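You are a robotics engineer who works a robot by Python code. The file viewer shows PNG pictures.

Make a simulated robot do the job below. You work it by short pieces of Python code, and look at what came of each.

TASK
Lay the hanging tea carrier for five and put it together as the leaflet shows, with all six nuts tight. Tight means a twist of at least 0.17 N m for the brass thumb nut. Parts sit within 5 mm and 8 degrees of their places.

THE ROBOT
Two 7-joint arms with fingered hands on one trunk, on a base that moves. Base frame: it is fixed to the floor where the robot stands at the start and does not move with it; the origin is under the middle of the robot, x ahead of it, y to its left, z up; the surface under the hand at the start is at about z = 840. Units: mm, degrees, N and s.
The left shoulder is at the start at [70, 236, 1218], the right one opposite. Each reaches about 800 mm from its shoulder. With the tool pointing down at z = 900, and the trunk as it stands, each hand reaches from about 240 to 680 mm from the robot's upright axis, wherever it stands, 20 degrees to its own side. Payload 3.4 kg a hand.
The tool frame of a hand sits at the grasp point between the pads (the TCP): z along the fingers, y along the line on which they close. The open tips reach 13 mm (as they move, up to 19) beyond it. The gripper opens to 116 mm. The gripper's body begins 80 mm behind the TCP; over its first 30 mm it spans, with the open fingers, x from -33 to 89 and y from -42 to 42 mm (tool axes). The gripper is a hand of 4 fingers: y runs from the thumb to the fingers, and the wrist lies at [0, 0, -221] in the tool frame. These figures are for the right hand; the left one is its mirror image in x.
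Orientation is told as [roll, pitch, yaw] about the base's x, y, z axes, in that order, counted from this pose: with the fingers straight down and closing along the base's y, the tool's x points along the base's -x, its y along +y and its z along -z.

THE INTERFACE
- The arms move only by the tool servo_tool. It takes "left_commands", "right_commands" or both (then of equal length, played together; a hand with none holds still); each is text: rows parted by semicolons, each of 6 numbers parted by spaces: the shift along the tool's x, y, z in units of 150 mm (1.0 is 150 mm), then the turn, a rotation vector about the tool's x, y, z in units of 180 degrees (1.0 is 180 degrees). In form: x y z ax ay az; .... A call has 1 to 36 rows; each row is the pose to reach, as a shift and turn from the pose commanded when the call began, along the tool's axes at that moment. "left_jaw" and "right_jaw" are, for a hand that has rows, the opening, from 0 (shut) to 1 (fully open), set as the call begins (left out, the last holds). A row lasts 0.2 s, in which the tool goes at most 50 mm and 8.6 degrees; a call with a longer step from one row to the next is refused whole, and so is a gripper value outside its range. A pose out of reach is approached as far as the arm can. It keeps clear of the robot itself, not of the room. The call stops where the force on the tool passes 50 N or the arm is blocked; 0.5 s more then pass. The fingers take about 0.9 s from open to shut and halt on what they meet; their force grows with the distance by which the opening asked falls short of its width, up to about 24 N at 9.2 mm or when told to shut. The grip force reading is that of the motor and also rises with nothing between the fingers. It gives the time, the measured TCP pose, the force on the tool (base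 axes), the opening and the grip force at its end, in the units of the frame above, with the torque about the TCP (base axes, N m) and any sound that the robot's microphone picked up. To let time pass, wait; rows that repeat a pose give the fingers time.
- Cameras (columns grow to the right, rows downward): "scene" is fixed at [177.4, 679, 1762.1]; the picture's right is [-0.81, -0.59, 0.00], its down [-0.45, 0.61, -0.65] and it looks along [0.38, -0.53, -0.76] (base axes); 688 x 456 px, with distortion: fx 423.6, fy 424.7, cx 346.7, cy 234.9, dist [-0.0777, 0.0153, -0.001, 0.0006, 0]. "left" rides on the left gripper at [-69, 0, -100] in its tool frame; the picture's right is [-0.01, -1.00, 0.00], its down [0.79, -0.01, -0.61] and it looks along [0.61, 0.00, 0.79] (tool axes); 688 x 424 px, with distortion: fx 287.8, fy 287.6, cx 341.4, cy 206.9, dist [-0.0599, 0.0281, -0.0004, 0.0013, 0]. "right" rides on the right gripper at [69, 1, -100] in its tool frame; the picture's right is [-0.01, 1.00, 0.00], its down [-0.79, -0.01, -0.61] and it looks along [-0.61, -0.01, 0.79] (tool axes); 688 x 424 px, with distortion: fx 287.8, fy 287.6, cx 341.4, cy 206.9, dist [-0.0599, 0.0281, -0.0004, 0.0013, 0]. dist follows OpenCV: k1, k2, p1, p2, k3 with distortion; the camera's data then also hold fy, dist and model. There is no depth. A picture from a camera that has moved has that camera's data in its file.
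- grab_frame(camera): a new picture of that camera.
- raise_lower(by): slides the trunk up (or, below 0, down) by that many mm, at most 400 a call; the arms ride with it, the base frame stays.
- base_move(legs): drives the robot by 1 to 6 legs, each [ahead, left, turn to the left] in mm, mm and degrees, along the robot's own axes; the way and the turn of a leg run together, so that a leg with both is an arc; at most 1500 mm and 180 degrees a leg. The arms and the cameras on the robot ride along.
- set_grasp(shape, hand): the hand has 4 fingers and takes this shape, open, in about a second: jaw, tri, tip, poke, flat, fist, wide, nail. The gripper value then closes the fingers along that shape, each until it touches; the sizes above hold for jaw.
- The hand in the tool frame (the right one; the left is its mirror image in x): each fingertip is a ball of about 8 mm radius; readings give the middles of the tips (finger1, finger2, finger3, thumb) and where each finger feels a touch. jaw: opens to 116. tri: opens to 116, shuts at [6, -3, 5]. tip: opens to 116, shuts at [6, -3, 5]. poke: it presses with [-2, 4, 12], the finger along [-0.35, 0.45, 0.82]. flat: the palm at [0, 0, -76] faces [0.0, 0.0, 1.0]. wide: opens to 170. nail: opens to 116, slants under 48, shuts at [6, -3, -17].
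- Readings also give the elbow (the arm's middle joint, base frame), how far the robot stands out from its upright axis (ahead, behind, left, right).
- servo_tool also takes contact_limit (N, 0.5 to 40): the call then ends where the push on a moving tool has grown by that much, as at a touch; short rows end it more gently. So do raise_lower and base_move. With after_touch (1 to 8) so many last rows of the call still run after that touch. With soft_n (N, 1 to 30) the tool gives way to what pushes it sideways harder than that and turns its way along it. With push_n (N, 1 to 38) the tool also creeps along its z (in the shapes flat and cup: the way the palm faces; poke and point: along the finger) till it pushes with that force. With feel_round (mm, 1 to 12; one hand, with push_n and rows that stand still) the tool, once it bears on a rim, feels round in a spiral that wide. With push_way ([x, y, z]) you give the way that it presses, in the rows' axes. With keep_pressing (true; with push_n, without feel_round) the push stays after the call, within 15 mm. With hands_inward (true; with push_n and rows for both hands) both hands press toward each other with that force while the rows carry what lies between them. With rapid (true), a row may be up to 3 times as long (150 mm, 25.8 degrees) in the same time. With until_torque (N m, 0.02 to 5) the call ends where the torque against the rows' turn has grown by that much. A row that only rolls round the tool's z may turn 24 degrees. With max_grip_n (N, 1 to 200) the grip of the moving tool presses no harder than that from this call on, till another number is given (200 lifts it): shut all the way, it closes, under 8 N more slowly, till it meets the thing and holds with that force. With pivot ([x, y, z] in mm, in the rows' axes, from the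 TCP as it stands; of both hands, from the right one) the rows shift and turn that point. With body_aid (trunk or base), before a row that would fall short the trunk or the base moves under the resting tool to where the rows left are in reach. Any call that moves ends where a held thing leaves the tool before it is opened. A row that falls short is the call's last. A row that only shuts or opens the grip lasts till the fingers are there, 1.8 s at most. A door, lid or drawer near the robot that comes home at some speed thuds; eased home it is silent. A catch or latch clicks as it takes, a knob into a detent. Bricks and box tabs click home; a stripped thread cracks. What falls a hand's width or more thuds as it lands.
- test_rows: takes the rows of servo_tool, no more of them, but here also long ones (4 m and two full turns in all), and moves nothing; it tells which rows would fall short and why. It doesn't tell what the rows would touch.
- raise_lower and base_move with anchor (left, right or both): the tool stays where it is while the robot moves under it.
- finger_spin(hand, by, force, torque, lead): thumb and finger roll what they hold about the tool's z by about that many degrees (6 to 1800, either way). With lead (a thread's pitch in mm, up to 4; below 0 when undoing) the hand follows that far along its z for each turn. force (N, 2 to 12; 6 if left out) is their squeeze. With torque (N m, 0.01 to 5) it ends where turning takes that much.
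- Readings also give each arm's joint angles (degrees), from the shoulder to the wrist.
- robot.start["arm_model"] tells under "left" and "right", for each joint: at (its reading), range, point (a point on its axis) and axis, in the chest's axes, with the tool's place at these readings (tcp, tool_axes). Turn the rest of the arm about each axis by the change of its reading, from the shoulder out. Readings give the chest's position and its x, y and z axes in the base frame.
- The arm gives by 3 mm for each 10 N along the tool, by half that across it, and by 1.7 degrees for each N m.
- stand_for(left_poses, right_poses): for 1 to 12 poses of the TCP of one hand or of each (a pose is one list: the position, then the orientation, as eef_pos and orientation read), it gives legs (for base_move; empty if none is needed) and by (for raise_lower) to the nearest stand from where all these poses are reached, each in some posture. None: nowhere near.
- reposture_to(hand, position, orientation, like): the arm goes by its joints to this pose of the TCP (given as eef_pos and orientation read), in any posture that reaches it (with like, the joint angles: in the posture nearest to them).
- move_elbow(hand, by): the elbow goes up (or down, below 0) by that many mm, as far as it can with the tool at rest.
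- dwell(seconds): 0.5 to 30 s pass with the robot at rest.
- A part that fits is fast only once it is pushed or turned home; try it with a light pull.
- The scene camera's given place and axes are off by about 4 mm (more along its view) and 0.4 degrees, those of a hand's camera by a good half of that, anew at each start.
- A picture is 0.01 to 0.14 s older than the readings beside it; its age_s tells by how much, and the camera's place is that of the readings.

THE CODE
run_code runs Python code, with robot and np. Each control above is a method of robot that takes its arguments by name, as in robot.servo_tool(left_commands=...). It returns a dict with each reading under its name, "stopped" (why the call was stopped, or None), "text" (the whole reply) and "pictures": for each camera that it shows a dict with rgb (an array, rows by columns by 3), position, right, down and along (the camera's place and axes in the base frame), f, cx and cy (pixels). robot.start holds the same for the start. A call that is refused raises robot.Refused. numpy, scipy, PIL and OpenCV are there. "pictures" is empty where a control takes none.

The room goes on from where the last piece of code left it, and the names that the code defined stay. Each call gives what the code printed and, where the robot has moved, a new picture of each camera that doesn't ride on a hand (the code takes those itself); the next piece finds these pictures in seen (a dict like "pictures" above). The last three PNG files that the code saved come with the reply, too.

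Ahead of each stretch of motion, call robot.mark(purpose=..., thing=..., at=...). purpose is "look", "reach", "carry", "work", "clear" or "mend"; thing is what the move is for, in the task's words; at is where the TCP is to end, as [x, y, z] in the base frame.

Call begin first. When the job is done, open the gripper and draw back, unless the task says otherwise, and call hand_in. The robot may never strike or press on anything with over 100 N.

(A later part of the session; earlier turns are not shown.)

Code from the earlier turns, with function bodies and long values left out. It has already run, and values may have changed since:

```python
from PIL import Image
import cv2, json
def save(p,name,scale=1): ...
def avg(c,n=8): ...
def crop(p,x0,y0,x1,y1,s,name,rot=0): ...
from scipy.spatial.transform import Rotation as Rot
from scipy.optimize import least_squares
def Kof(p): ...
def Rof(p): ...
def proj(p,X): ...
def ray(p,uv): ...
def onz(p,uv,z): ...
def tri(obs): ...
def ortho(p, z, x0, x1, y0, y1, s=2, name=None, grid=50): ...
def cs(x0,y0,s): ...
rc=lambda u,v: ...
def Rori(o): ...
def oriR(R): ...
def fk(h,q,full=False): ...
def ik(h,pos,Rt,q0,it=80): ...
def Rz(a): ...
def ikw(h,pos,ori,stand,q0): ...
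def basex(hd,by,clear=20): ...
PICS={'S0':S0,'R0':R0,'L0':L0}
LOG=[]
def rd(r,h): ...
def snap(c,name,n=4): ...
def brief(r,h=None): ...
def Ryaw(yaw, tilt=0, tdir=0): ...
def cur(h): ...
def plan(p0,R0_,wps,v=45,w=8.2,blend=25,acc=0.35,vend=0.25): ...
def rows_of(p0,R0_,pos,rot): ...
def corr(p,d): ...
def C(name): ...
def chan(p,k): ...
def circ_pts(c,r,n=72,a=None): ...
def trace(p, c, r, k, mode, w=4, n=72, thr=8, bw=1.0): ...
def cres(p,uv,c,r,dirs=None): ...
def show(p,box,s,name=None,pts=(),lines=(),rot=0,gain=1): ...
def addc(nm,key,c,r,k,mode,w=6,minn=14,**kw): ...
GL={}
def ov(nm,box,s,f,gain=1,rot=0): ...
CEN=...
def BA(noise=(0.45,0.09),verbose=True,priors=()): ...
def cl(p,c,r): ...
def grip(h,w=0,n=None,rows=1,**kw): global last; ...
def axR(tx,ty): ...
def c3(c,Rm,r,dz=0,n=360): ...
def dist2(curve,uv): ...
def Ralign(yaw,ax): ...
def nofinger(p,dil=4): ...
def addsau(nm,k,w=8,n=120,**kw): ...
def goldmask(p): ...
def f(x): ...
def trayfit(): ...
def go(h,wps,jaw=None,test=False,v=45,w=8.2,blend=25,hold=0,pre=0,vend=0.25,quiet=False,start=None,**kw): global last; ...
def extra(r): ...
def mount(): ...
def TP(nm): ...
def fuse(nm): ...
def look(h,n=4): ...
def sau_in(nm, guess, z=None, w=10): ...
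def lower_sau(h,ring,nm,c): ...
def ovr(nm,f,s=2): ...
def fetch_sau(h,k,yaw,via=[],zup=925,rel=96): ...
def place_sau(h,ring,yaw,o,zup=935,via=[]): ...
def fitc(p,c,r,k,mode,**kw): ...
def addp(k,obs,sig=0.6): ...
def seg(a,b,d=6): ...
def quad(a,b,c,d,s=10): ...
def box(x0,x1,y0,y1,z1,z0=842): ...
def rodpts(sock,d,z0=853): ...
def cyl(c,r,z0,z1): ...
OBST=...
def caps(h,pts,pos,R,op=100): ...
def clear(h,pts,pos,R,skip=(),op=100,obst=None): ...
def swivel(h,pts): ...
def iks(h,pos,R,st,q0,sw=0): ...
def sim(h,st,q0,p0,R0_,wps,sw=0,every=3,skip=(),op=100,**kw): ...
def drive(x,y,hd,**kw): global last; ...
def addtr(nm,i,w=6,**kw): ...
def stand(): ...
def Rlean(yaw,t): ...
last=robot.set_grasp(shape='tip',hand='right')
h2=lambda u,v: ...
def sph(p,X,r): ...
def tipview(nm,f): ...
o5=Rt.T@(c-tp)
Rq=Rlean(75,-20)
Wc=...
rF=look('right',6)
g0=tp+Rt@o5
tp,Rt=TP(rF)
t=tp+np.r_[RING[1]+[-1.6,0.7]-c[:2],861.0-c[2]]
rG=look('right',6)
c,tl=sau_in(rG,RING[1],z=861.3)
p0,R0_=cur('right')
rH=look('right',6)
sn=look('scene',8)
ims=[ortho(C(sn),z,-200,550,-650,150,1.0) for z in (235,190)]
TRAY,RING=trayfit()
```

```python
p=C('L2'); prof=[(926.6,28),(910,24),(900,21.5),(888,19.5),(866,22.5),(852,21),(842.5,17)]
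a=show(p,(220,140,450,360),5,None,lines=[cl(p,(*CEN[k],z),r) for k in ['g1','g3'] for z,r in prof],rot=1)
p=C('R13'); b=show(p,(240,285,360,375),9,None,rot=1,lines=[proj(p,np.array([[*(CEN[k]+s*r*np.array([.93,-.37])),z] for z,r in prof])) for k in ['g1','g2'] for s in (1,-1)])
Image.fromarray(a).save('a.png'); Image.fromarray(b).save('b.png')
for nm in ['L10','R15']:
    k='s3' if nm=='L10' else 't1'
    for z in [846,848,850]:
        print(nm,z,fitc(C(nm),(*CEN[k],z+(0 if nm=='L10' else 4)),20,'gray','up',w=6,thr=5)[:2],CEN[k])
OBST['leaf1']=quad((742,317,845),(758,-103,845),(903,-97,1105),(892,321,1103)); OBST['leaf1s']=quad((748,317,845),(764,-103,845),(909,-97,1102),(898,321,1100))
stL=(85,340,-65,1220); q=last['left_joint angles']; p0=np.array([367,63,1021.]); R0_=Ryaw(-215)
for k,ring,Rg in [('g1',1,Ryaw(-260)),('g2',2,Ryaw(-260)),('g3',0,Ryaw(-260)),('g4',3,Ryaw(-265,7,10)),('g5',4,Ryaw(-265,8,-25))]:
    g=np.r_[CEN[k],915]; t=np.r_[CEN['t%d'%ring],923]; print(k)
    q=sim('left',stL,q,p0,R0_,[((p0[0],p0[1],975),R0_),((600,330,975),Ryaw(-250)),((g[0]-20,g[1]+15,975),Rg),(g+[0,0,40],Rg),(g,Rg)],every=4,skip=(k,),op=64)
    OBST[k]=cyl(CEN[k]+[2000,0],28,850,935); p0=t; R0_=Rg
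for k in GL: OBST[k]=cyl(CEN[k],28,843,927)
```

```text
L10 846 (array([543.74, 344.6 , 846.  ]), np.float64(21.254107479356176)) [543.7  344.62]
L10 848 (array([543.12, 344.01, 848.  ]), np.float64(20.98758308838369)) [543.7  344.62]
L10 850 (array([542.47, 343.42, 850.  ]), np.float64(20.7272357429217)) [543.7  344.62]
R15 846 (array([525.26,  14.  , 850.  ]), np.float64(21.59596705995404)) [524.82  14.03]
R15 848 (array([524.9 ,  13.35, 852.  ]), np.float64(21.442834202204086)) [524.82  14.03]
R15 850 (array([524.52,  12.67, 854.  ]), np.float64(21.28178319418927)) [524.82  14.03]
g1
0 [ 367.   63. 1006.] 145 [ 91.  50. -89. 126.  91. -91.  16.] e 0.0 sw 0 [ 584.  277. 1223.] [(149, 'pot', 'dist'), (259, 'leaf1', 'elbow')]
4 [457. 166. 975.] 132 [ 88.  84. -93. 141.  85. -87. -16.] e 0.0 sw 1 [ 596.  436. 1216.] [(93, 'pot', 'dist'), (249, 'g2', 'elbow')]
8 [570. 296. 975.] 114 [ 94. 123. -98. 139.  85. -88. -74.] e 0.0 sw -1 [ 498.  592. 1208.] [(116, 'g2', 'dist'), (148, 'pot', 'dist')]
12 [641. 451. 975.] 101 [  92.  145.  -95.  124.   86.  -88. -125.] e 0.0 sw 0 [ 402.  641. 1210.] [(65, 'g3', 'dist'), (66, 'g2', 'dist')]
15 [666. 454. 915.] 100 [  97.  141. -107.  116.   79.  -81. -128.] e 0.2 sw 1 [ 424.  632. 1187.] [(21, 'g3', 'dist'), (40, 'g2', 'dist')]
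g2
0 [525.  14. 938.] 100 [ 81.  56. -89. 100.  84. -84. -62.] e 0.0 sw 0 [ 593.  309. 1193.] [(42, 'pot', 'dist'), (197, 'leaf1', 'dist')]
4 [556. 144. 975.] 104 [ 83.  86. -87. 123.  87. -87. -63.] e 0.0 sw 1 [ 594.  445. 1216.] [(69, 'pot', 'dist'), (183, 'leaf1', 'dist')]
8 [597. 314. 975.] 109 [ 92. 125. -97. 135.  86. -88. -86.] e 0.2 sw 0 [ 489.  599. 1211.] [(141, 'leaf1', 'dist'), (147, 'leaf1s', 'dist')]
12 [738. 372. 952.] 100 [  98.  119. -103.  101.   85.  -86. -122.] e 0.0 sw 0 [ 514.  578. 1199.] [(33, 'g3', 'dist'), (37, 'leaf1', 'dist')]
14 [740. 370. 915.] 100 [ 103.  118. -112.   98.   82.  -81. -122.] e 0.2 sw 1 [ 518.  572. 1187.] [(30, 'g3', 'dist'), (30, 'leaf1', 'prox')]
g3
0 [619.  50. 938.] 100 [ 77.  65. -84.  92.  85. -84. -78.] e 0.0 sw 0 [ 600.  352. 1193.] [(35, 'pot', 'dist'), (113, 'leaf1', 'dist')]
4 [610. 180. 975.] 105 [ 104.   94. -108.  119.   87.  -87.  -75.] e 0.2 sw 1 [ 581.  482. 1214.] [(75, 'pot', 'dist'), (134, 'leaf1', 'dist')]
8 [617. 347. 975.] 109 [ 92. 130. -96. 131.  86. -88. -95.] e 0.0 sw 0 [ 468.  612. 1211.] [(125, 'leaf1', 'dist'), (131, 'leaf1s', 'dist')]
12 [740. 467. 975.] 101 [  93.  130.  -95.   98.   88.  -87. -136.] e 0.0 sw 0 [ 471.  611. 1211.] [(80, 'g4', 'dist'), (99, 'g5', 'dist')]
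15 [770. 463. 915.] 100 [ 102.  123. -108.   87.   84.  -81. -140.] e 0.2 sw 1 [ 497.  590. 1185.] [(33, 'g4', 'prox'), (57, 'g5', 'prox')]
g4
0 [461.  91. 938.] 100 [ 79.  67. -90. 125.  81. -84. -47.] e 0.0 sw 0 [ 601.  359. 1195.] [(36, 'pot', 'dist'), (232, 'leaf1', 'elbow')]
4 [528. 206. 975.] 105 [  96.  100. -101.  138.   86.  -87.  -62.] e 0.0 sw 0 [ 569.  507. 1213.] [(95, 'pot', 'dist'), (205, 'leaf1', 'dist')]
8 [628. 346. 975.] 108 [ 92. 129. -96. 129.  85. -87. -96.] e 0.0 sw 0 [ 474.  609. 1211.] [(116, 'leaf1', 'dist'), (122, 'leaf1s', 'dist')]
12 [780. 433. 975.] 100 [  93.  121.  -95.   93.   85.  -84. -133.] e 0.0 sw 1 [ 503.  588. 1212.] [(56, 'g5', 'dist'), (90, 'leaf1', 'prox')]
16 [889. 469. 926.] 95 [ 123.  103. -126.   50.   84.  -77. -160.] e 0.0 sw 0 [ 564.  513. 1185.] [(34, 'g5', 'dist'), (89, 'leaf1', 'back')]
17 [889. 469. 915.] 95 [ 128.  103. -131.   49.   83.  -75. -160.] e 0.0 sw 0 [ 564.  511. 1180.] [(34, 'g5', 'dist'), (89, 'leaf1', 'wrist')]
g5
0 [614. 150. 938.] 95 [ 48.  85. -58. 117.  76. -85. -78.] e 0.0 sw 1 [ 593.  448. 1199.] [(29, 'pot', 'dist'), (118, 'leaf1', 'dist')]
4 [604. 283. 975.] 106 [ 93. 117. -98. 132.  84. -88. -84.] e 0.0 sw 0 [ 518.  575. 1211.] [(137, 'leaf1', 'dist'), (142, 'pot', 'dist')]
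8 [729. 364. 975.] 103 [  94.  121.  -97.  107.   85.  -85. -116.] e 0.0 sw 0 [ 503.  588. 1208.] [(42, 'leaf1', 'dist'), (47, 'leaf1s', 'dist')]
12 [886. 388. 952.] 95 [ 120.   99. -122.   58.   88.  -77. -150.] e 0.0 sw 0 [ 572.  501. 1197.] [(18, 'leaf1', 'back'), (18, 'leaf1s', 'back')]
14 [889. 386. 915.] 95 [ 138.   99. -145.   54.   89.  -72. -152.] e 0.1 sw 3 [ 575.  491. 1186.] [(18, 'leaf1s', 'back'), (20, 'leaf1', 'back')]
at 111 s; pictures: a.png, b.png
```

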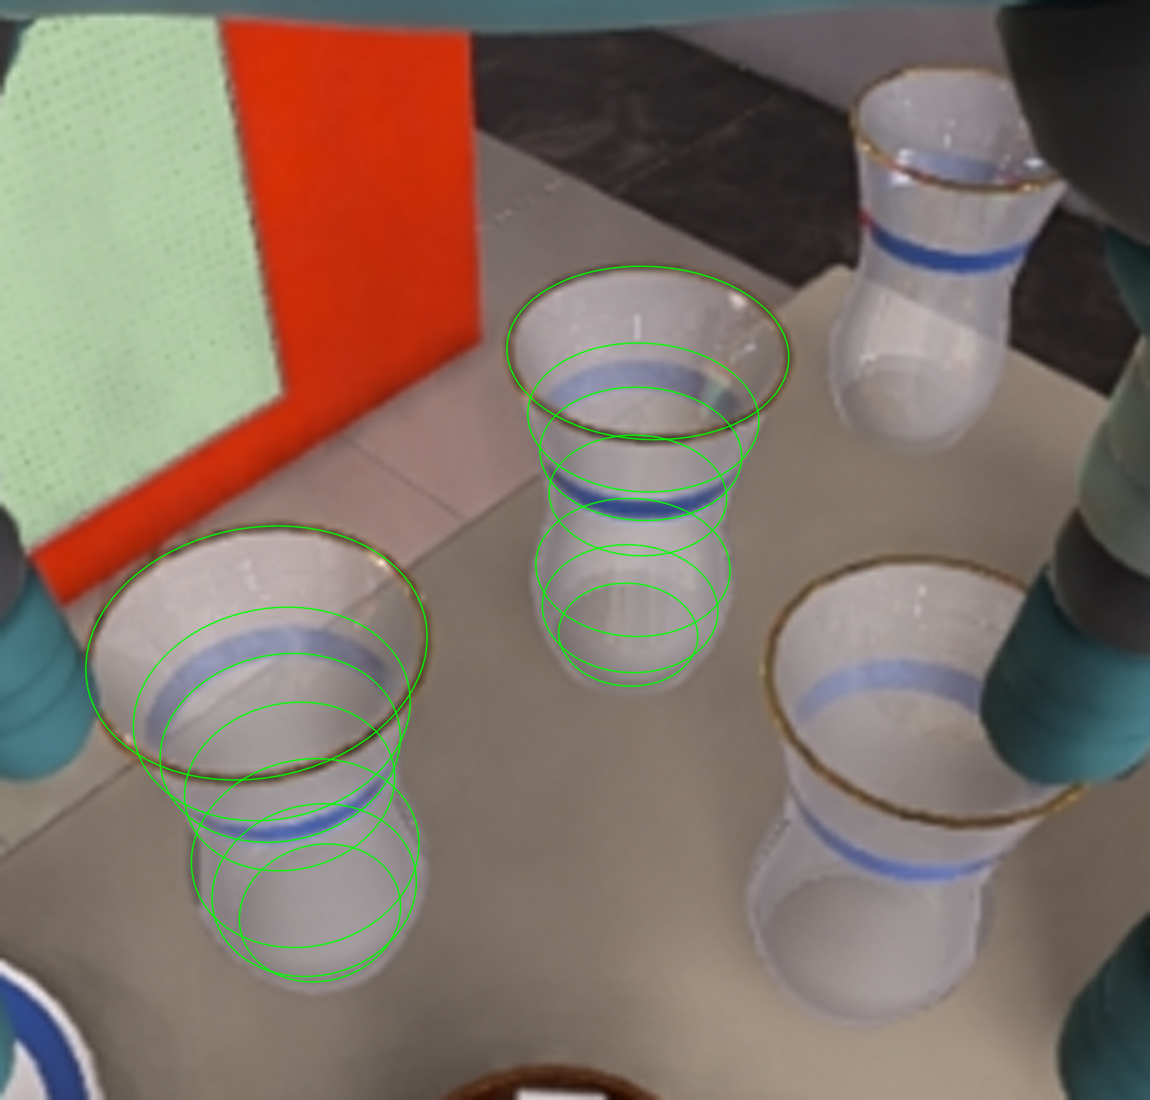

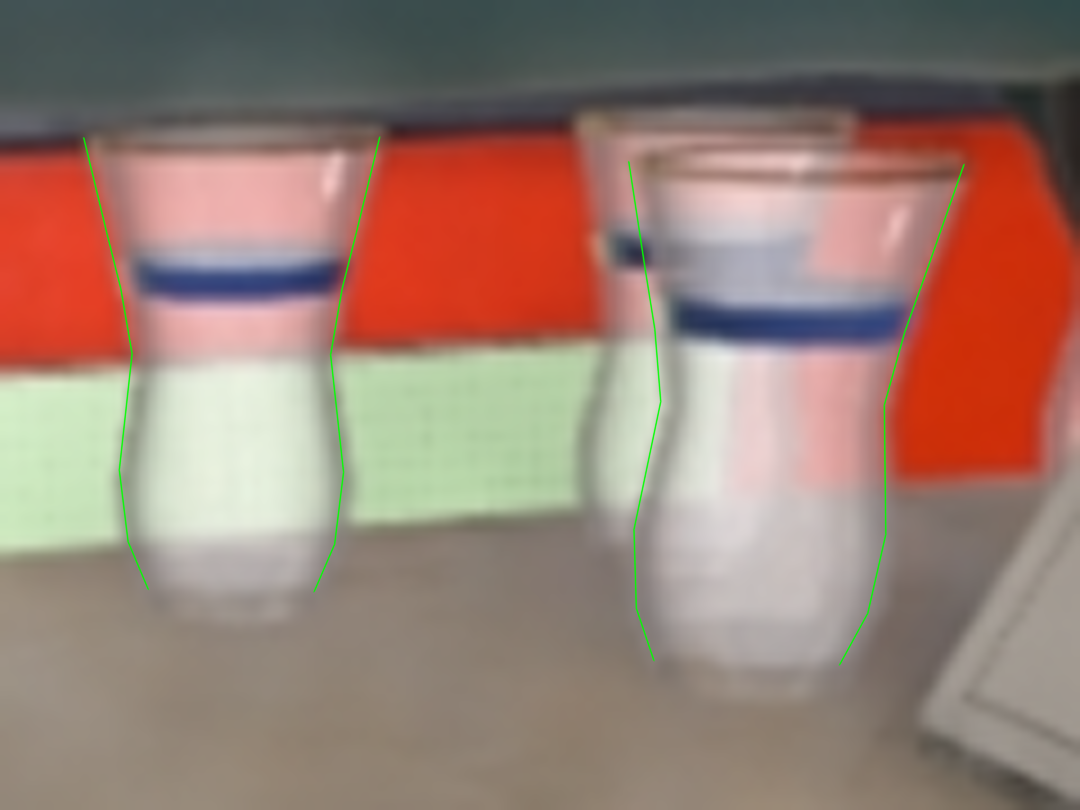

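```python
robot.mark(purpose='reach',thing='tea glass',at=[*CEN['g1'].tolist(),915])
drive(82,255,-58)
print(last['stands out'])
```

```text
leg [-39.65 605.25] -116.6
t 116.5 stopped None base [81.3, 263.5, -57.5] chest z 1220.0
left [396.6, 25.0, 1021.2] [-0.1, 0.0, 152.5] F [-0.6, -0.3, 0.3] T [-0.02, -0.01, -0.01] w 95.6 g 0.0 q [74.8, 47.5, -69.5, 126.4, 87.0, -103.4, 16.6]
right [131.6, -187.7, 1020.0] [0.3, -0.1, -45.9] F [-0.4, 0.4, 0.4] T [0.04, 0.02, 0.01] w 87.8 g 0.0 q [92.5, 59.2, -88.6, 121.4, -87.2, 92.1, 140.7]
  >> cut short: leg 1
[451.0, 263.0, 488.0, 519.0]
at 116 s; pictures: scene
```

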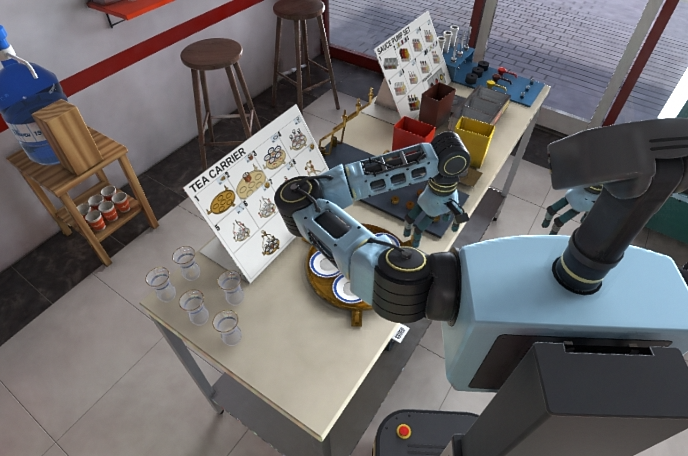

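```python
print([l for l in last['text'].split('\n') if not l.startswith(('left_','right_'))])
g=np.r_[CEN['g1'],915]; Rg=Ryaw(-255)
W=[((520,230,1000),Ryaw(-232)),((640,425,985),Rg),(g+[0,0,45],Rg)]
q=sim('left',stand(),last['left_joint angles'],*cur('left'),W+[(g,Rg)],every=3,skip=('g1',),op=64)
go('left',W+[(g,Rg)],test=True);
```

```text
['time: 116.5', 'trunk travel left (down, up): [-727.0, 213.0]', 'robot x, y, heading: [81.3, 263.5, -57.5]', 'stands out: [451.0, 263.0, 488.0, 519.0]', 'chest position: [84.1, 258.6, 1220.0]', 'chest axes: [[0.5376, -0.8432, -0.0022], [0.8432, 0.5376, 0.0002], [0.001, -0.002, 1.0]]', 'cut short: leg 1']
0 [ 404.   38. 1020.] 151 [ 92.  53. -88. 128.  93. -92.  13.] e 0.0 sw 0 [ 588.  281. 1229.] [(139, 'pot', 'dist'), (259, 'leaf1', 'elbow')]
3 [ 464.  138. 1010.] 139 [ 91.  82. -88. 142.  92. -91. -14.] e 0.0 sw 0 [ 577.  421. 1222.] [(112, 'pot', 'dist'), (259, 'g2', 'elbow')]
4 [ 487.  175. 1006.] 135 [ 91.  94. -89. 144.  92. -91. -28.] e 2.6 sw 0 [ 555.  470. 1221.] [(113, 'pot', 'dist'), (252, 'g2', 'dist')]
5 [ 509.  212. 1002.] 130 [ 90. 105. -90. 144.  92. -91. -43.] e 5.9 sw 0 [ 525.  512. 1220.] [(114, 'pot', 'dist'), (213, 'g2', 'dist')]
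6 [531. 249. 999.] 126 [ 90. 115. -90. 144.  91. -90. -58.] e 3.4 sw 0 [ 487.  547. 1220.] [(127, 'pot', 'dist'), (176, 'g2', 'dist')]
9 [599. 359. 990.] 113 [  90.  135.  -92.  133.   89.  -88. -102.] e 0.0 sw 1 [ 403.  592. 1220.] [(81, 'g2', 'dist'), (133, 'g3', 'dist')]
12 [665. 453. 952.] 105 [  95.  137. -100.  112.   84.  -86. -132.] e 0.1 sw 0 [ 396.  594. 1200.] [(32, 'g3', 'dist'), (47, 'g2', 'dist')]
14 [666. 454. 915.] 105 [  98.  136. -107.  110.   80.  -81. -132.] e 0.2 sw 1 [ 399.  592. 1187.] [(19, 'g3', 'dist'), (44, 'g2', 'dist')]
15 rows left hand would fall short: row 5, 6, 7, 8, 9 (row 5: joint 4 at its end (1 is at the shoulder); short by 22.0 mm and 2.0 degrees; another posture of the arm reaches the last pose; with body_aid the robot looks for a place from which the rows are in reach)
left fingertips at the last pose, as now bent (base frame): [[610.0, 457.0, 911.0], [619.0, 420.0, 911.0], [727.0, 449.0, 911.0], [716.0, 485.0, 911.0]]
at 116 s; pictures: scene
```

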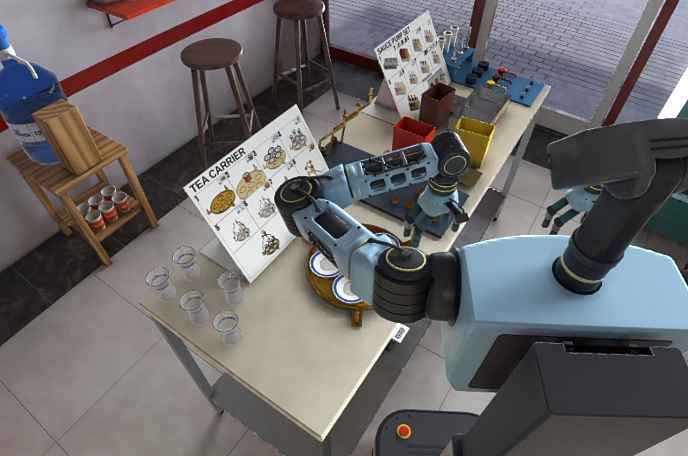

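```python
def rim_in(nm,guess,w=8):
    p=C(nm); m=nofinger(PICS[nm],2); L=np.linalg.norm(p['position']-guess); bw=max(1,170/L)
    c1,r1,u1,e1=fitc(p,guess,28,'gold','ridge',w=w,thr=12,n=120,mask=m,bw=bw)
    if len(u1)<30: print('  rim not found',len(u1)); return None,None
    f=lambda x:np.r_[dist2(proj(p,c3(x[:3],axR(*x[3:]),27.96,n=180)),u1),x[3:]/3]
    s=least_squares(f,np.r_[c1,0,0],loss='soft_l1',f_scale=0.4)
    print('  rim',s.x,len(u1),np.median(np.abs(s.fun)).round(2)); return s.x[:3],s.x[3:]
def gl_view(nm,c,tl,f):
    p=C(nm); L=[] if c is None else [proj(p,c3(c,axR(*tl),r,z-926.6)) for z,r in [(926.6,28),(842.5,18)]]
    show(p,(0,0,688,424),1.6,f,lines=L)
def check(h,W,**kw):
    p0,R0_=cur(h); pos,rot=plan(p0,R0_,W,**kw); t=robot.test_rows(**{h+'_commands':rows_of(p0,R0_,pos,rot)})['text']
    if not t.startswith('every row'): print(t); raise RuntimeError('reach')
def fetch_glass(k,Rg,via,hov=(0,0,42)):
    h='left'; g=np.r_[CEN[k],915]; W=via+[(g+hov,Rg)]; check(h,W+[(g,Rg)])
    robot.mark(purpose='reach',thing='tea glass',at=g.tolist())
    go(h,W,jaw=64)
    nm=look(h); c,tl=rim_in(nm,np.r_[CEN[k],926.6]); gl_view(nm,c,tl,'a.png')
    if c is None or np.linalg.norm(c[:2]-CEN[k])>6: print('moved?'); return None
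    g=c-[0,0,16.5]-Rg@[0,0,5]
    go(h,[(g+[0,0,20],Rg),(g,Rg)],start=TP(nm),v=16,blend=6)
    nm=look(h); c,tl=rim_in(nm,c); gl_view(nm,c,tl,'b.png')
    if c is None: return None
    tp,Rt=TP(nm); d=c-[0,0,16.5]-(tp+Rt@[0,0,5]); print('off',d)
    if np.linalg.norm(d)>4: return None
    grip(h,0,n=9); nm=look(h); c,tl=rim_in(nm,c); gl_view(nm,c,tl,'b.png')
    if c is None: return None
    tp,Rt=TP(nm); o=Rt.T@(c-tp); print('rim in tool',o); return o
o=fetch_glass('g1',Ryaw(-255),[((530,120,1005),Ryaw(-225)),((610,300,990),Ryaw(-245)),((660,440,980),Ryaw(-255))])
```

```text
t 120.8 stopped None base [81.3, 263.5, -57.5] chest z 1221.9
left [667.9, 451.7, 958.4] [0.1, 0.0, 105.0] F [0.3, 0.6, 0.5] T [0.01, 0.02, 0.01] w 63.7 g 0.1 q [70.6, 135.6, -91.8, 111.8, 97.6, -70.7, -133.0]
  rim [666.46 452.87 925.31  -0.24  -0.59] 116 0.12
t 122.2 stopped None base [81.3, 263.5, -57.5] chest z 1221.9
left [666.6, 454.3, 914.1] [0.1, 0.0, 104.8] F [-0.2, -0.4, -0.3] T [-0.01, -0.02, 0.0] w 63.7 g 0.0 q [70.7, 132.4, -99.4, 110.2, 94.8, -63.4, -132.1]
  rim [667.11 454.56 926.61  -0.39  -0.37] 109 0.21
off [-0.41  0.22  0.35]
t 124.1 stopped None base [81.3, 263.5, -57.5] chest z 1221.8
left [666.7, 454.4, 913.7] [0.1, 0.0, 104.8] F [-0.4, 0.3, -0.6] T [0.01, 0.01, -0.01] w 28.5 g 6.5 q [70.7, 132.4, -99.4, 110.2, 94.7, -63.3, -132.0]
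  tips [[-19.1, 22.4, 4.3], [18.5, 21.7, 5.0], [18.8, -22.3, 3.8], [-19.3, -22.9, 5.2]] {'left_touch': [[-14.9, 17.4, 3.7], [14.4, 17.5, 3.5], [15.3, -16.6, 3.0], [-14.3, -18.5, 3.0]]}
  rim [667.75 454.45 926.95  -0.27  -0.49] 102 0.15
rim in tool [  0.03  -0.09 -12.58]
at 124 s; pictures: scene, a.png, b.png
```

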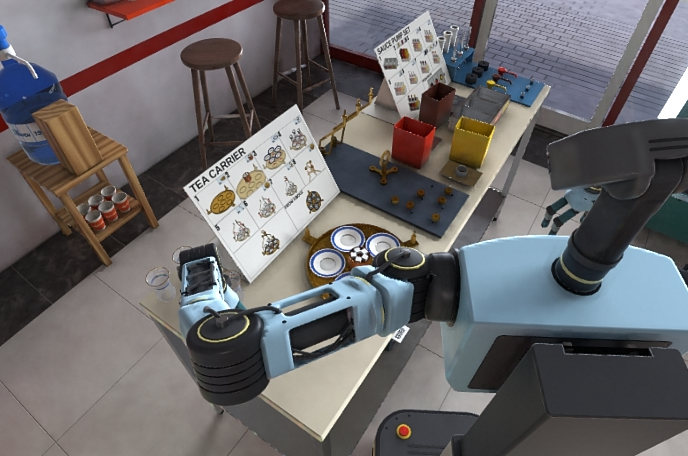

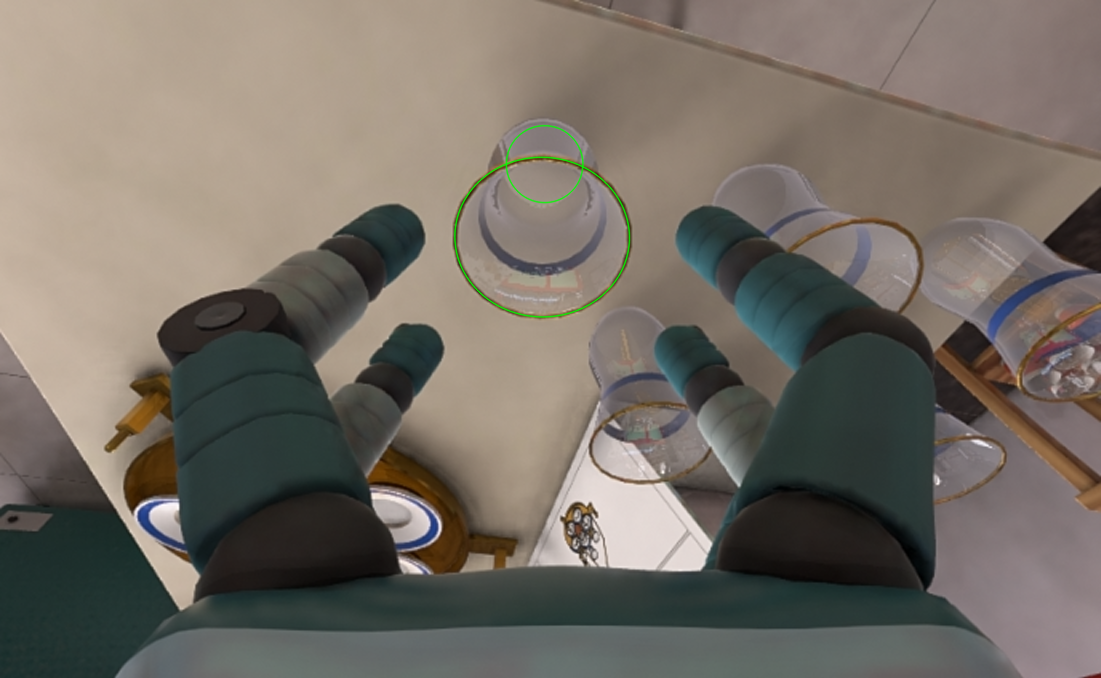

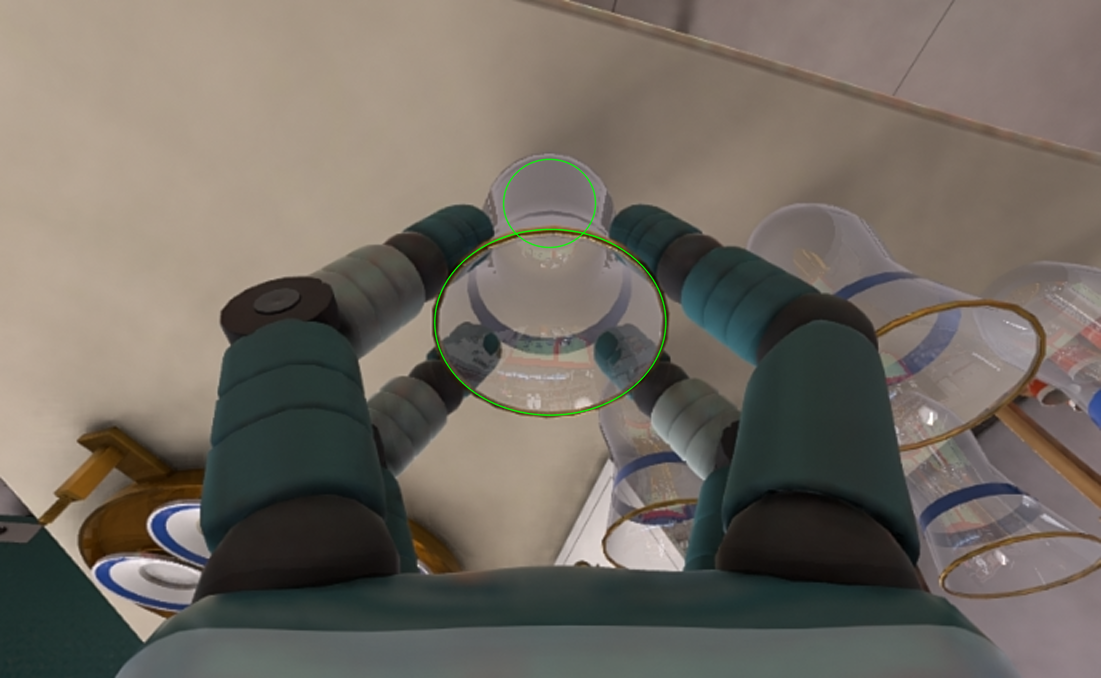

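```python
def place_glass(i,Rp,o,via,zup=985,lift=None):
    h='left'; s=CEN['t%d'%i]; t=np.r_[s,934]-Rp@o; p0,R0_=cur(h)
    W=(lift or [((p0[0],p0[1],zup-15),R0_)])+via+[((t[0],t[1],zup),Rp),(t+[0,0,24],Rp)]; check(h,W+[(t,Rp)],v=40,w=7)
    robot.mark(purpose='carry',thing='tea glass',at=t.tolist())
    go(h,W,v=40,w=7)
    nm=look(h); tp,Rt=TP(nm); c,tl=rim_in(nm,tp+Rt@o)
    if c is None: gl_view(nm,c,tl,'a.png'); return None
    p=C(nm); m=nofinger(PICS[nm]); cs_,r,uv,e=fitc(p,(*s,861.3),45.3,'blue','down',w=8,thr=25,n=150,mask=m,fixr=True)
    show(p,(0,0,688,424),1.6,'a.png',lines=[cl(p,cs_,45.3),cl(p,c,28)],pts=[uv])
    print('rim in tool',Rt.T@(c-tp),'saucer',cs_,len(uv),round(e,2),'off',c[:2]-cs_[:2])
    if len(uv)<25 or np.linalg.norm(cs_[:2]-s)>3.5 or np.linalg.norm(Rt.T@(c-tp)-o)>2.5: print('check'); return None
    t=np.r_[cs_[:2],934]-Rp@(Rt.T@(c-tp))
    go(h,[(t+[0,0,13],Rp),(t-[0,0,4],Rp)],v=5,blend=2,start=(tp,Rt),contact_limit=2.5)
    nm=look(h); tp,Rt=TP(nm); c,tl=rim_in(nm,tp+Rt@o); p=C(nm); m=nofinger(PICS[nm])
    cs_,r,uv,e=fitc(p,(*s,861.3),45.3,'blue','down',w=8,thr=25,n=150,mask=m,fixr=True)
    show(p,(0,0,688,424),1.6,'b.png',lines=[cl(p,cs_,45.3),cl(p,c,28),cl(p,(*c[:2],c[2]-84.2),18)]); print('off',c[:2]-cs_[:2],'rim z',c[2]); return c
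c=place_glass(1,Ryaw(-240),o,[((610,310,985),Ryaw(-250)),((580,150,985),Ryaw(-243))])
```

```text
t 128.3 stopped None base [81.3, 263.5, -57.5] chest z 1216.9
left [523.0, 13.1, 944.7] [-0.1, 0.3, 120.0] F [-0.4, -0.7, -1.4] T [0.0, -0.01, 0.02] w 28.5 g 8.9 q [68.9, 58.4, -74.2, 110.7, 78.6, -91.5, -41.9]
  rim [524.07  13.41 957.2   -0.77  -0.48] 100 0.2
rim in tool [  0.35  -0.51 -13.08] saucer [525.53  13.69 861.3 ] 79 0.17 off [-1.45 -0.28]
t 130.5 stopped stopped in row 8 (left hand): the force on the tool changed by as much as was asked; the commanded pose now lies on the row's line, as far along as the tool got base [81.3, 263.5, -57.5] chest z 1216.8
left [526.6, 13.3, 922.8] [-0.1, 0.2, 120.0] F [-0.5, 1.0, -0.5] T [-0.02, 0.0, 0.0] w 28.6 g 8.6 q [66.5, 58.4, -75.2, 109.7, 76.5, -88.9, -42.8]
  rim [527.85  14.1  936.23  -0.7   -0.17] 95 0.15
off [1.51 1.16] rim z 936.2322158384155
at 130 s; pictures: scene, a.png, b.png
```

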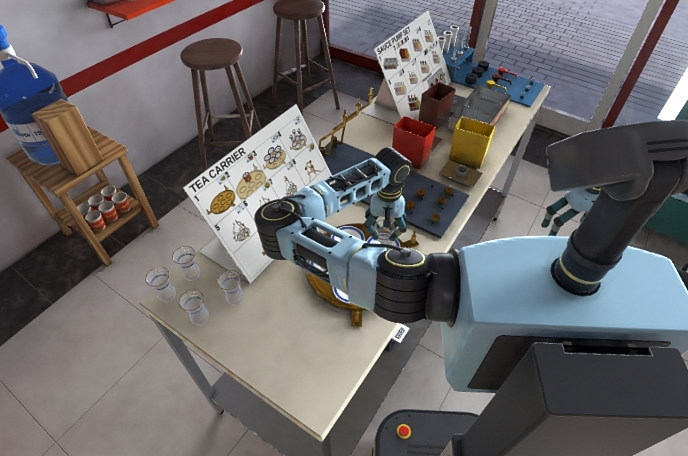

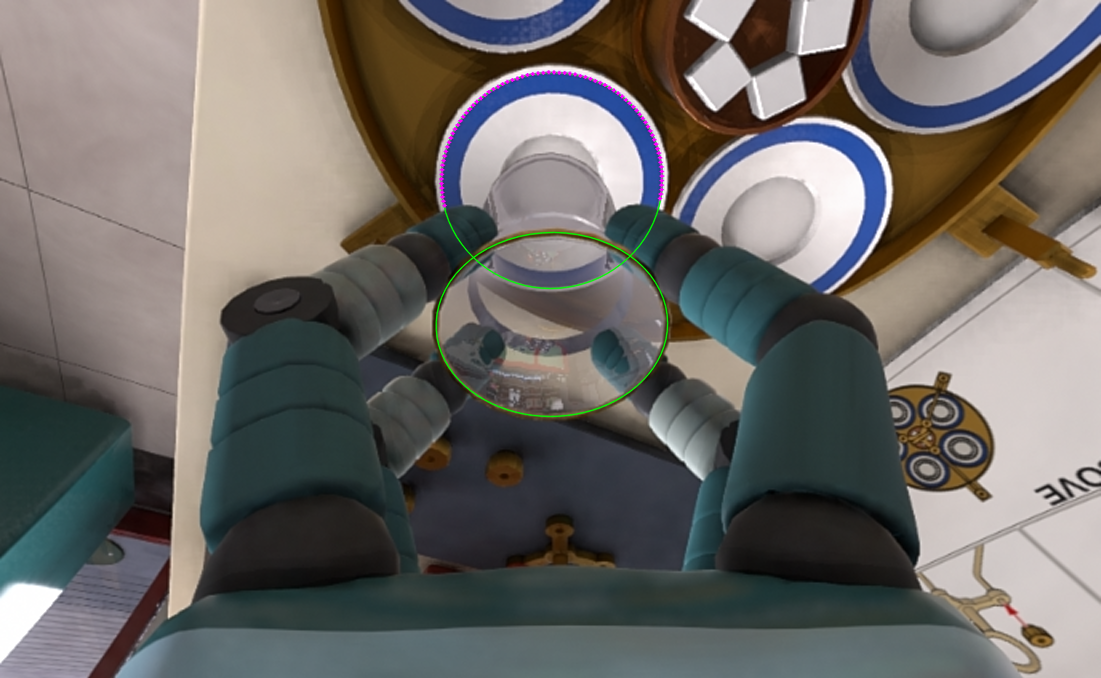

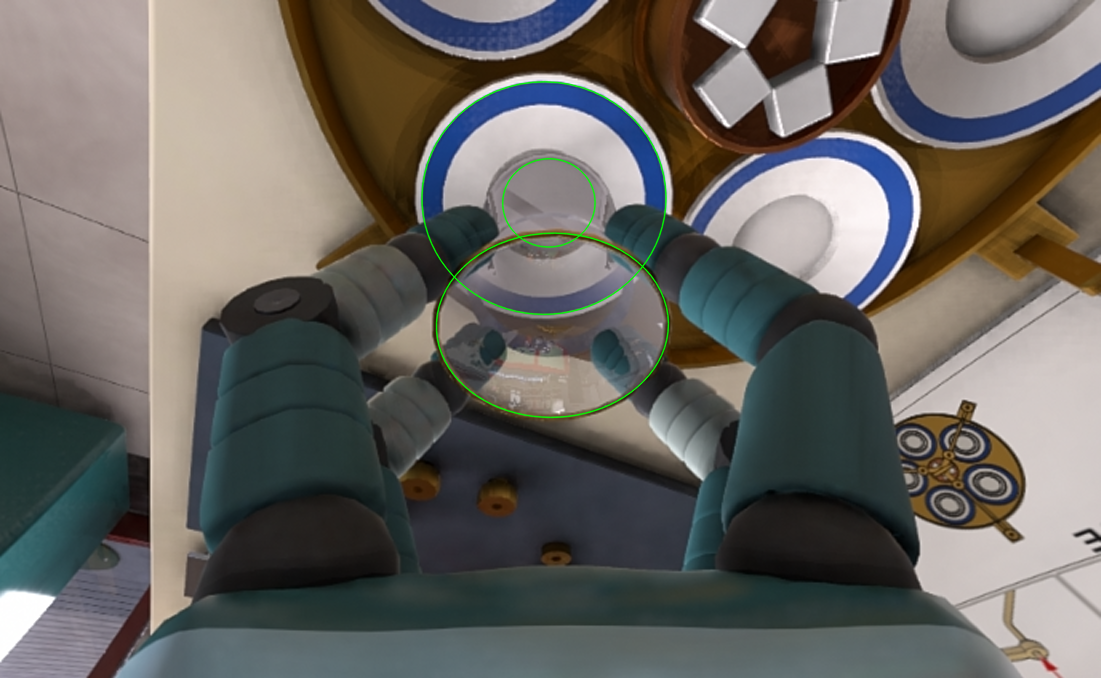

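```python
p0,R0_=cur('left'); t=p0+[-1.4,-1.1,0]
go('left',[(t+[0,0,0.3],None),(t-[0,0,4],None)],v=2,blend=0,contact_limit=2.5)
def gl_off(i,o):
    nm=look('left'); tp,Rt=TP(nm); c,tl=rim_in(nm,tp+Rt@o); p=C(nm); m=nofinger(PICS[nm])
    cs_,r,uv,e=fitc(p,(*CEN['t%d'%i],861.3),45.3,'blue','down',w=8,thr=25,n=150,mask=m,fixr=True); print('off',c[:2]-cs_[:2],'rim z',c[2],'saucer r',fitc(p,cs_,45.3,'blue','down',w=3,thr=25,n=150,mask=m)[1])
gl_off(1,o)
```

```text
t 131.9 stopped stopped in row 5 (left hand): the force on the tool changed by as much as was asked; the commanded pose now lies on the row's line, as far along as the tool got base [81.3, 263.5, -57.5] chest z 1216.8
left [524.2, 12.8, 922.2] [-0.2, 0.2, 120.0] F [0.4, 0.5, 0.3] T [0.03, -0.02, 0.03] w 27.9 g 8.7 q [66.5, 58.0, -75.1, 109.7, 76.4, -89.1, -42.4]
  rim [525.37  12.76 935.42  -0.95  -0.34] 89 0.17
off [-0.45 -0.21] rim z 935.4189849660502 saucer r 44.95671978413263
at 132 s; pictures: scene
```

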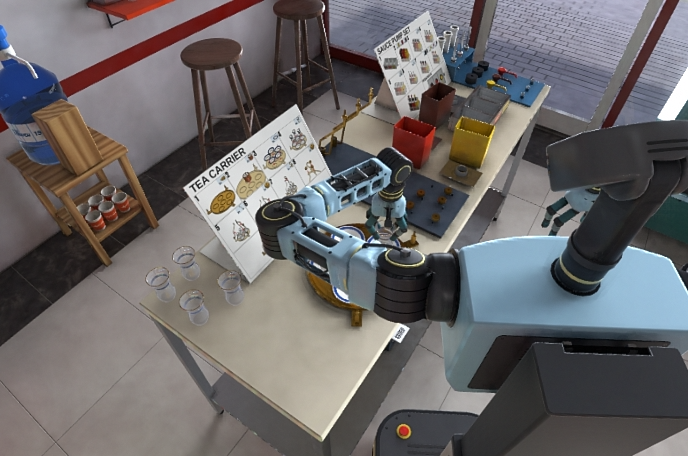

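```python
CMD={'left':None,'right':None}
def mixR(A,B,k): return A@Rot.from_rotvec(k*Rot.from_matrix(A.T@B).as_rotvec()).as_matrix()
def cmd(h): return CMD[h] if CMD[h] is not None else cur(h)
def go(h,wps,jaw=None,test=False,v=45,w=8.2,blend=25,hold=0,pre=0,vend=0.25,quiet=False,start=None,gain=0.25,**kw):
    global last
    p0,R0_=cmd(h)
    if start is not None: p0=p0+0.25*(start[0]-p0); R0_=mixR(R0_,start[1],0.25)
    pos,rot=plan(p0,R0_,wps,v,w,blend,vend=vend)
    if hold: pos=np.vstack([pos]+[pos[-1:]]*hold); rot=np.concatenate([rot]+[rot[-1:]]*hold)
    if pre: pos=np.vstack([p0[None]]*pre+[pos]); rot=np.concatenate([R0_[None]]*pre+[rot])
    a={h+'_commands':rows_of(p0,R0_,pos,rot)}
    if test:
        print(len(pos),'rows',robot.test_rows(**a)['text']); return pos,rot
    if jaw is not None: a[h+'_jaw']=float(np.clip(jaw/116,0,1))
    last=robot.servo_tool(**a,**kw); LOG.append(last['text']); pm,Rm=cur(h)
    pc,Rc=pos[-1].copy(),rot[-1]
    if last['stopped'] or any(k in kw for k in ('push_n','soft_n','feel_round')) or np.linalg.norm(pm-pc)>5:
        if last['stopped'] and "row's line" in last['stopped']:
            dense=np.vstack([np.linspace(a_,b_,30) for a_,b_ in zip(np.vstack([p0,pos[:-1]]),pos)]); pc=dense[np.linalg.norm(dense-pm,axis=1).argmin()]
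        else: pc,Rc=pm,Rm
    err=pm-pc; CMD[h]=(pc+gain*err,mixR(Rc,Rm,gain))
    if not quiet: brief(last,h); extra(last); print('  err',err)
    return last
_drive=drive
def drive(*a,**k):
    _drive(*a,**k); CMD['left']=CMD['right']=None
def release_glass():
    p0,R0_=cur('left'); robot.mark(purpose='clear',thing='tea glass',at=[p0[0],p0[1],975]); grip('left',64)
    return [((p0[0],p0[1],975),R0_)]
up=release_glass()
o=fetch_glass('g2',Ryaw(-260),up+[((580,150,980),Ryaw(-245)),((650,330,978),Ryaw(-255)),((725,378,975),Ryaw(-260))])
```

```text
t 133.1 stopped None base [81.3, 263.5, -57.5] chest z 1216.9
left [524.0, 12.9, 922.4] [-0.1, 0.3, 120.1] F [-0.3, -0.2, 1.0] T [0.01, -0.01, -0.01] w 64.1 g 0.1 q [66.5, 58.0, -75.1, 109.7, 76.4, -89.0, -42.4]
  tips [[-18.8, 40.2, 4.7], [18.7, 40.7, 5.6], [18.5, -40.2, 3.8], [-19.6, -40.3, 4.3]] {}
t 137.1 stopped None base [81.3, 263.5, -57.5] chest z 1216.5
left [739.5, 368.9, 958.6] [0.2, -0.2, 100.2] F [0.0, -0.2, -0.1] T [0.01, 0.01, 0.01] w 64.1 g 0.2 q [66.8, 115.0, -82.4, 97.7, 98.0, -75.5, -130.0]
  err [-0.75 -1.39  1.6 ]
  rim [740.6  369.21 925.28  -0.21  -0.25] 118 0.14
t 138.5 stopped None base [81.3, 263.5, -57.5] chest z 1216.5
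left [740.6, 368.8, 914.5] [0.2, -0.2, 100.2] F [-0.3, 0.0, -0.4] T [0.01, 0.0, 0.01] w 64.1 g 0.0 q [64.9, 111.9, -88.2, 95.8, 97.5, -67.9, -129.7]
  err [ 0.   -0.41  0.72]
  rim [740.63 370.27 925.32  -0.74  -0.21] 112 0.2
off [-0.28  1.48 -0.87]
t 140.4 stopped None base [81.3, 263.5, -57.5] chest z 1216.5
left [740.6, 368.8, 914.1] [0.2, -0.2, 100.2] F [0.9, -0.1, 0.4] T [0.01, 0.04, -0.02] w 31.7 g 6.2 q [64.9, 111.9, -88.3, 95.8, 97.5, -67.8, -129.7]
  tips [[-19.5, 23.4, 5.2], [19.1, 22.0, 4.3], [18.4, -21.1, 4.6], [-18.6, -25.6, 4.2]] {'left_touch': [[-15.2, 17.5, 2.9], [14.0, 17.7, 2.6], [14.2, -16.9, 3.6], [-13.5, -21.4, 3.7]]}
  rim [740.79 369.04 925.72  -0.29   0.02] 114 0.25
rim in tool [ -0.35   0.17 -11.43]
at 140 s; pictures: scene, a.png, b.png
```

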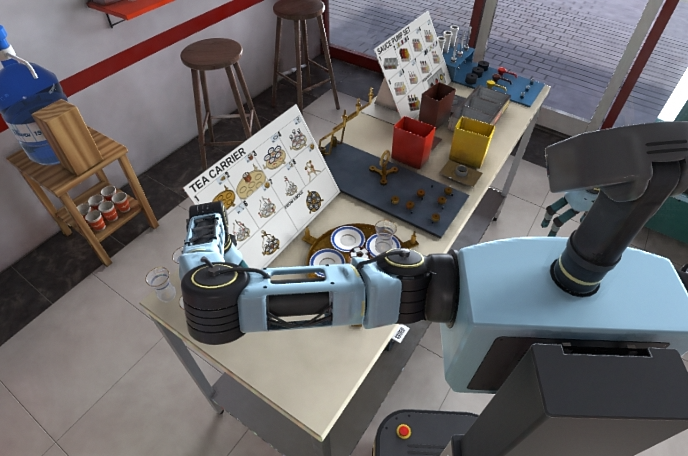

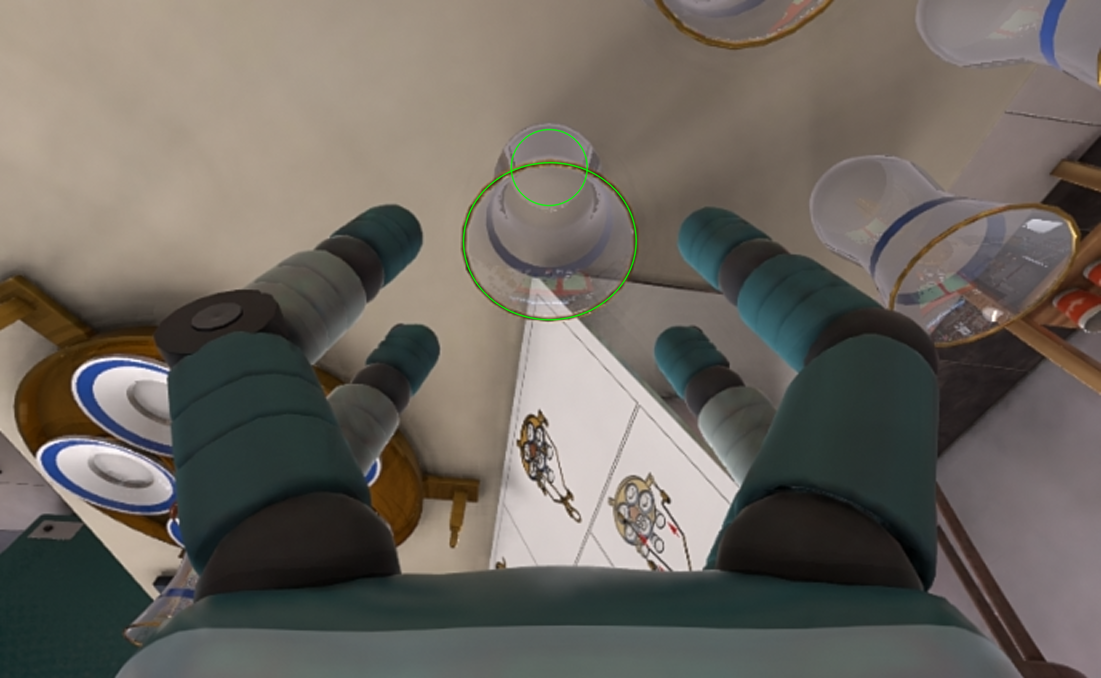

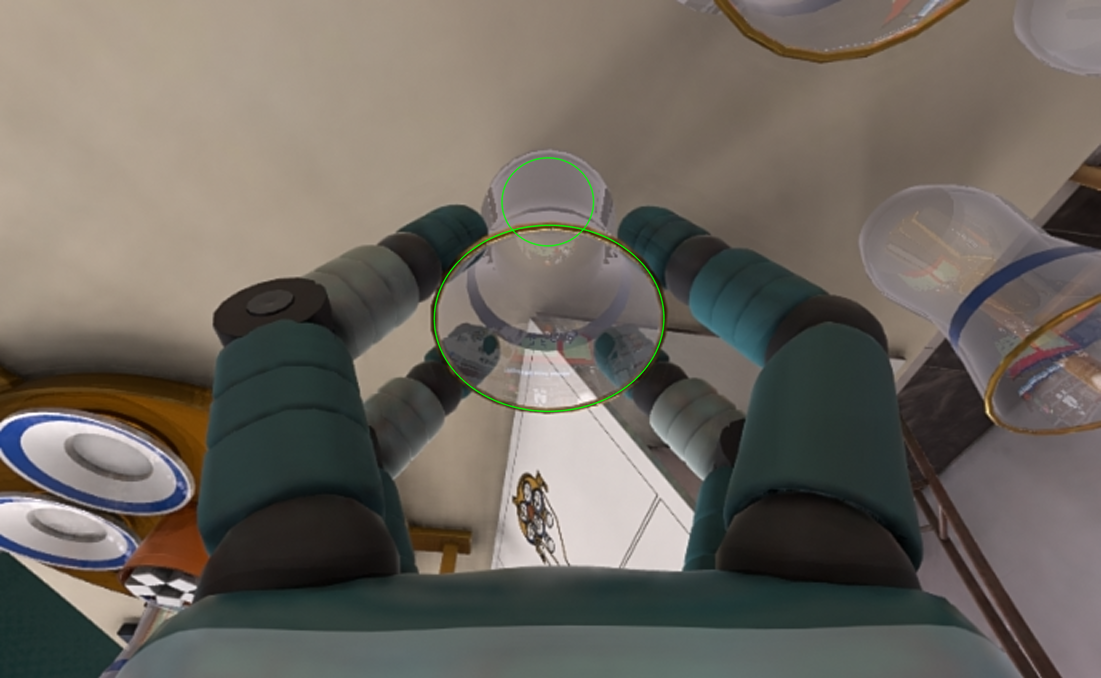

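```python
p0,R0_=cur('left')
c=place_glass(2,Ryaw(-250),o,[((660,300,980),Ryaw(-255))],zup=980,lift=[((p0[0]-3,p0[1],950),R0_)])
```

```text
t 144.0 stopped None base [81.3, 263.5, -57.5] chest z 1214.2
left [618.9, 48.7, 945.8] [0.0, -0.4, 110.1] F [-0.6, -0.8, -0.7] T [0.03, 0.0, 0.03] w 31.1 g 9.0 q [69.1, 67.2, -72.9, 101.2, 81.8, -89.6, -69.6]
  err [-0.51 -1.11 -0.77]
  rim [619.55  49.04 958.15   0.04  -0.26] 107 0.22
rim in tool [ -0.35  -0.49 -12.47] saucer [619.78  49.31 861.3 ] 79 0.13 off [-0.22 -0.28]
t 146.1 stopped stopped in row 8 (left hand): the force on the tool changed by as much as was asked; the commanded pose now lies on the row's line, as far along as the tool got base [81.3, 263.5, -57.5] chest z 1214.1
left [620.5, 49.2, 923.4] [0.0, -0.4, 110.1] F [0.8, 0.4, 1.4] T [0.01, 0.02, 0.01] w 31.0 g 9.1 q [66.6, 67.0, -73.7, 100.4, 80.3, -86.6, -70.1]
  err [ 1.07  0.38 -0.06]
  rim [620.97  49.98 936.23   0.15  -0.09] 104 0.21
off [0.57 1.12] rim z 936.2291229940739
at 146 s; pictures: scene, a.png, b.png
```

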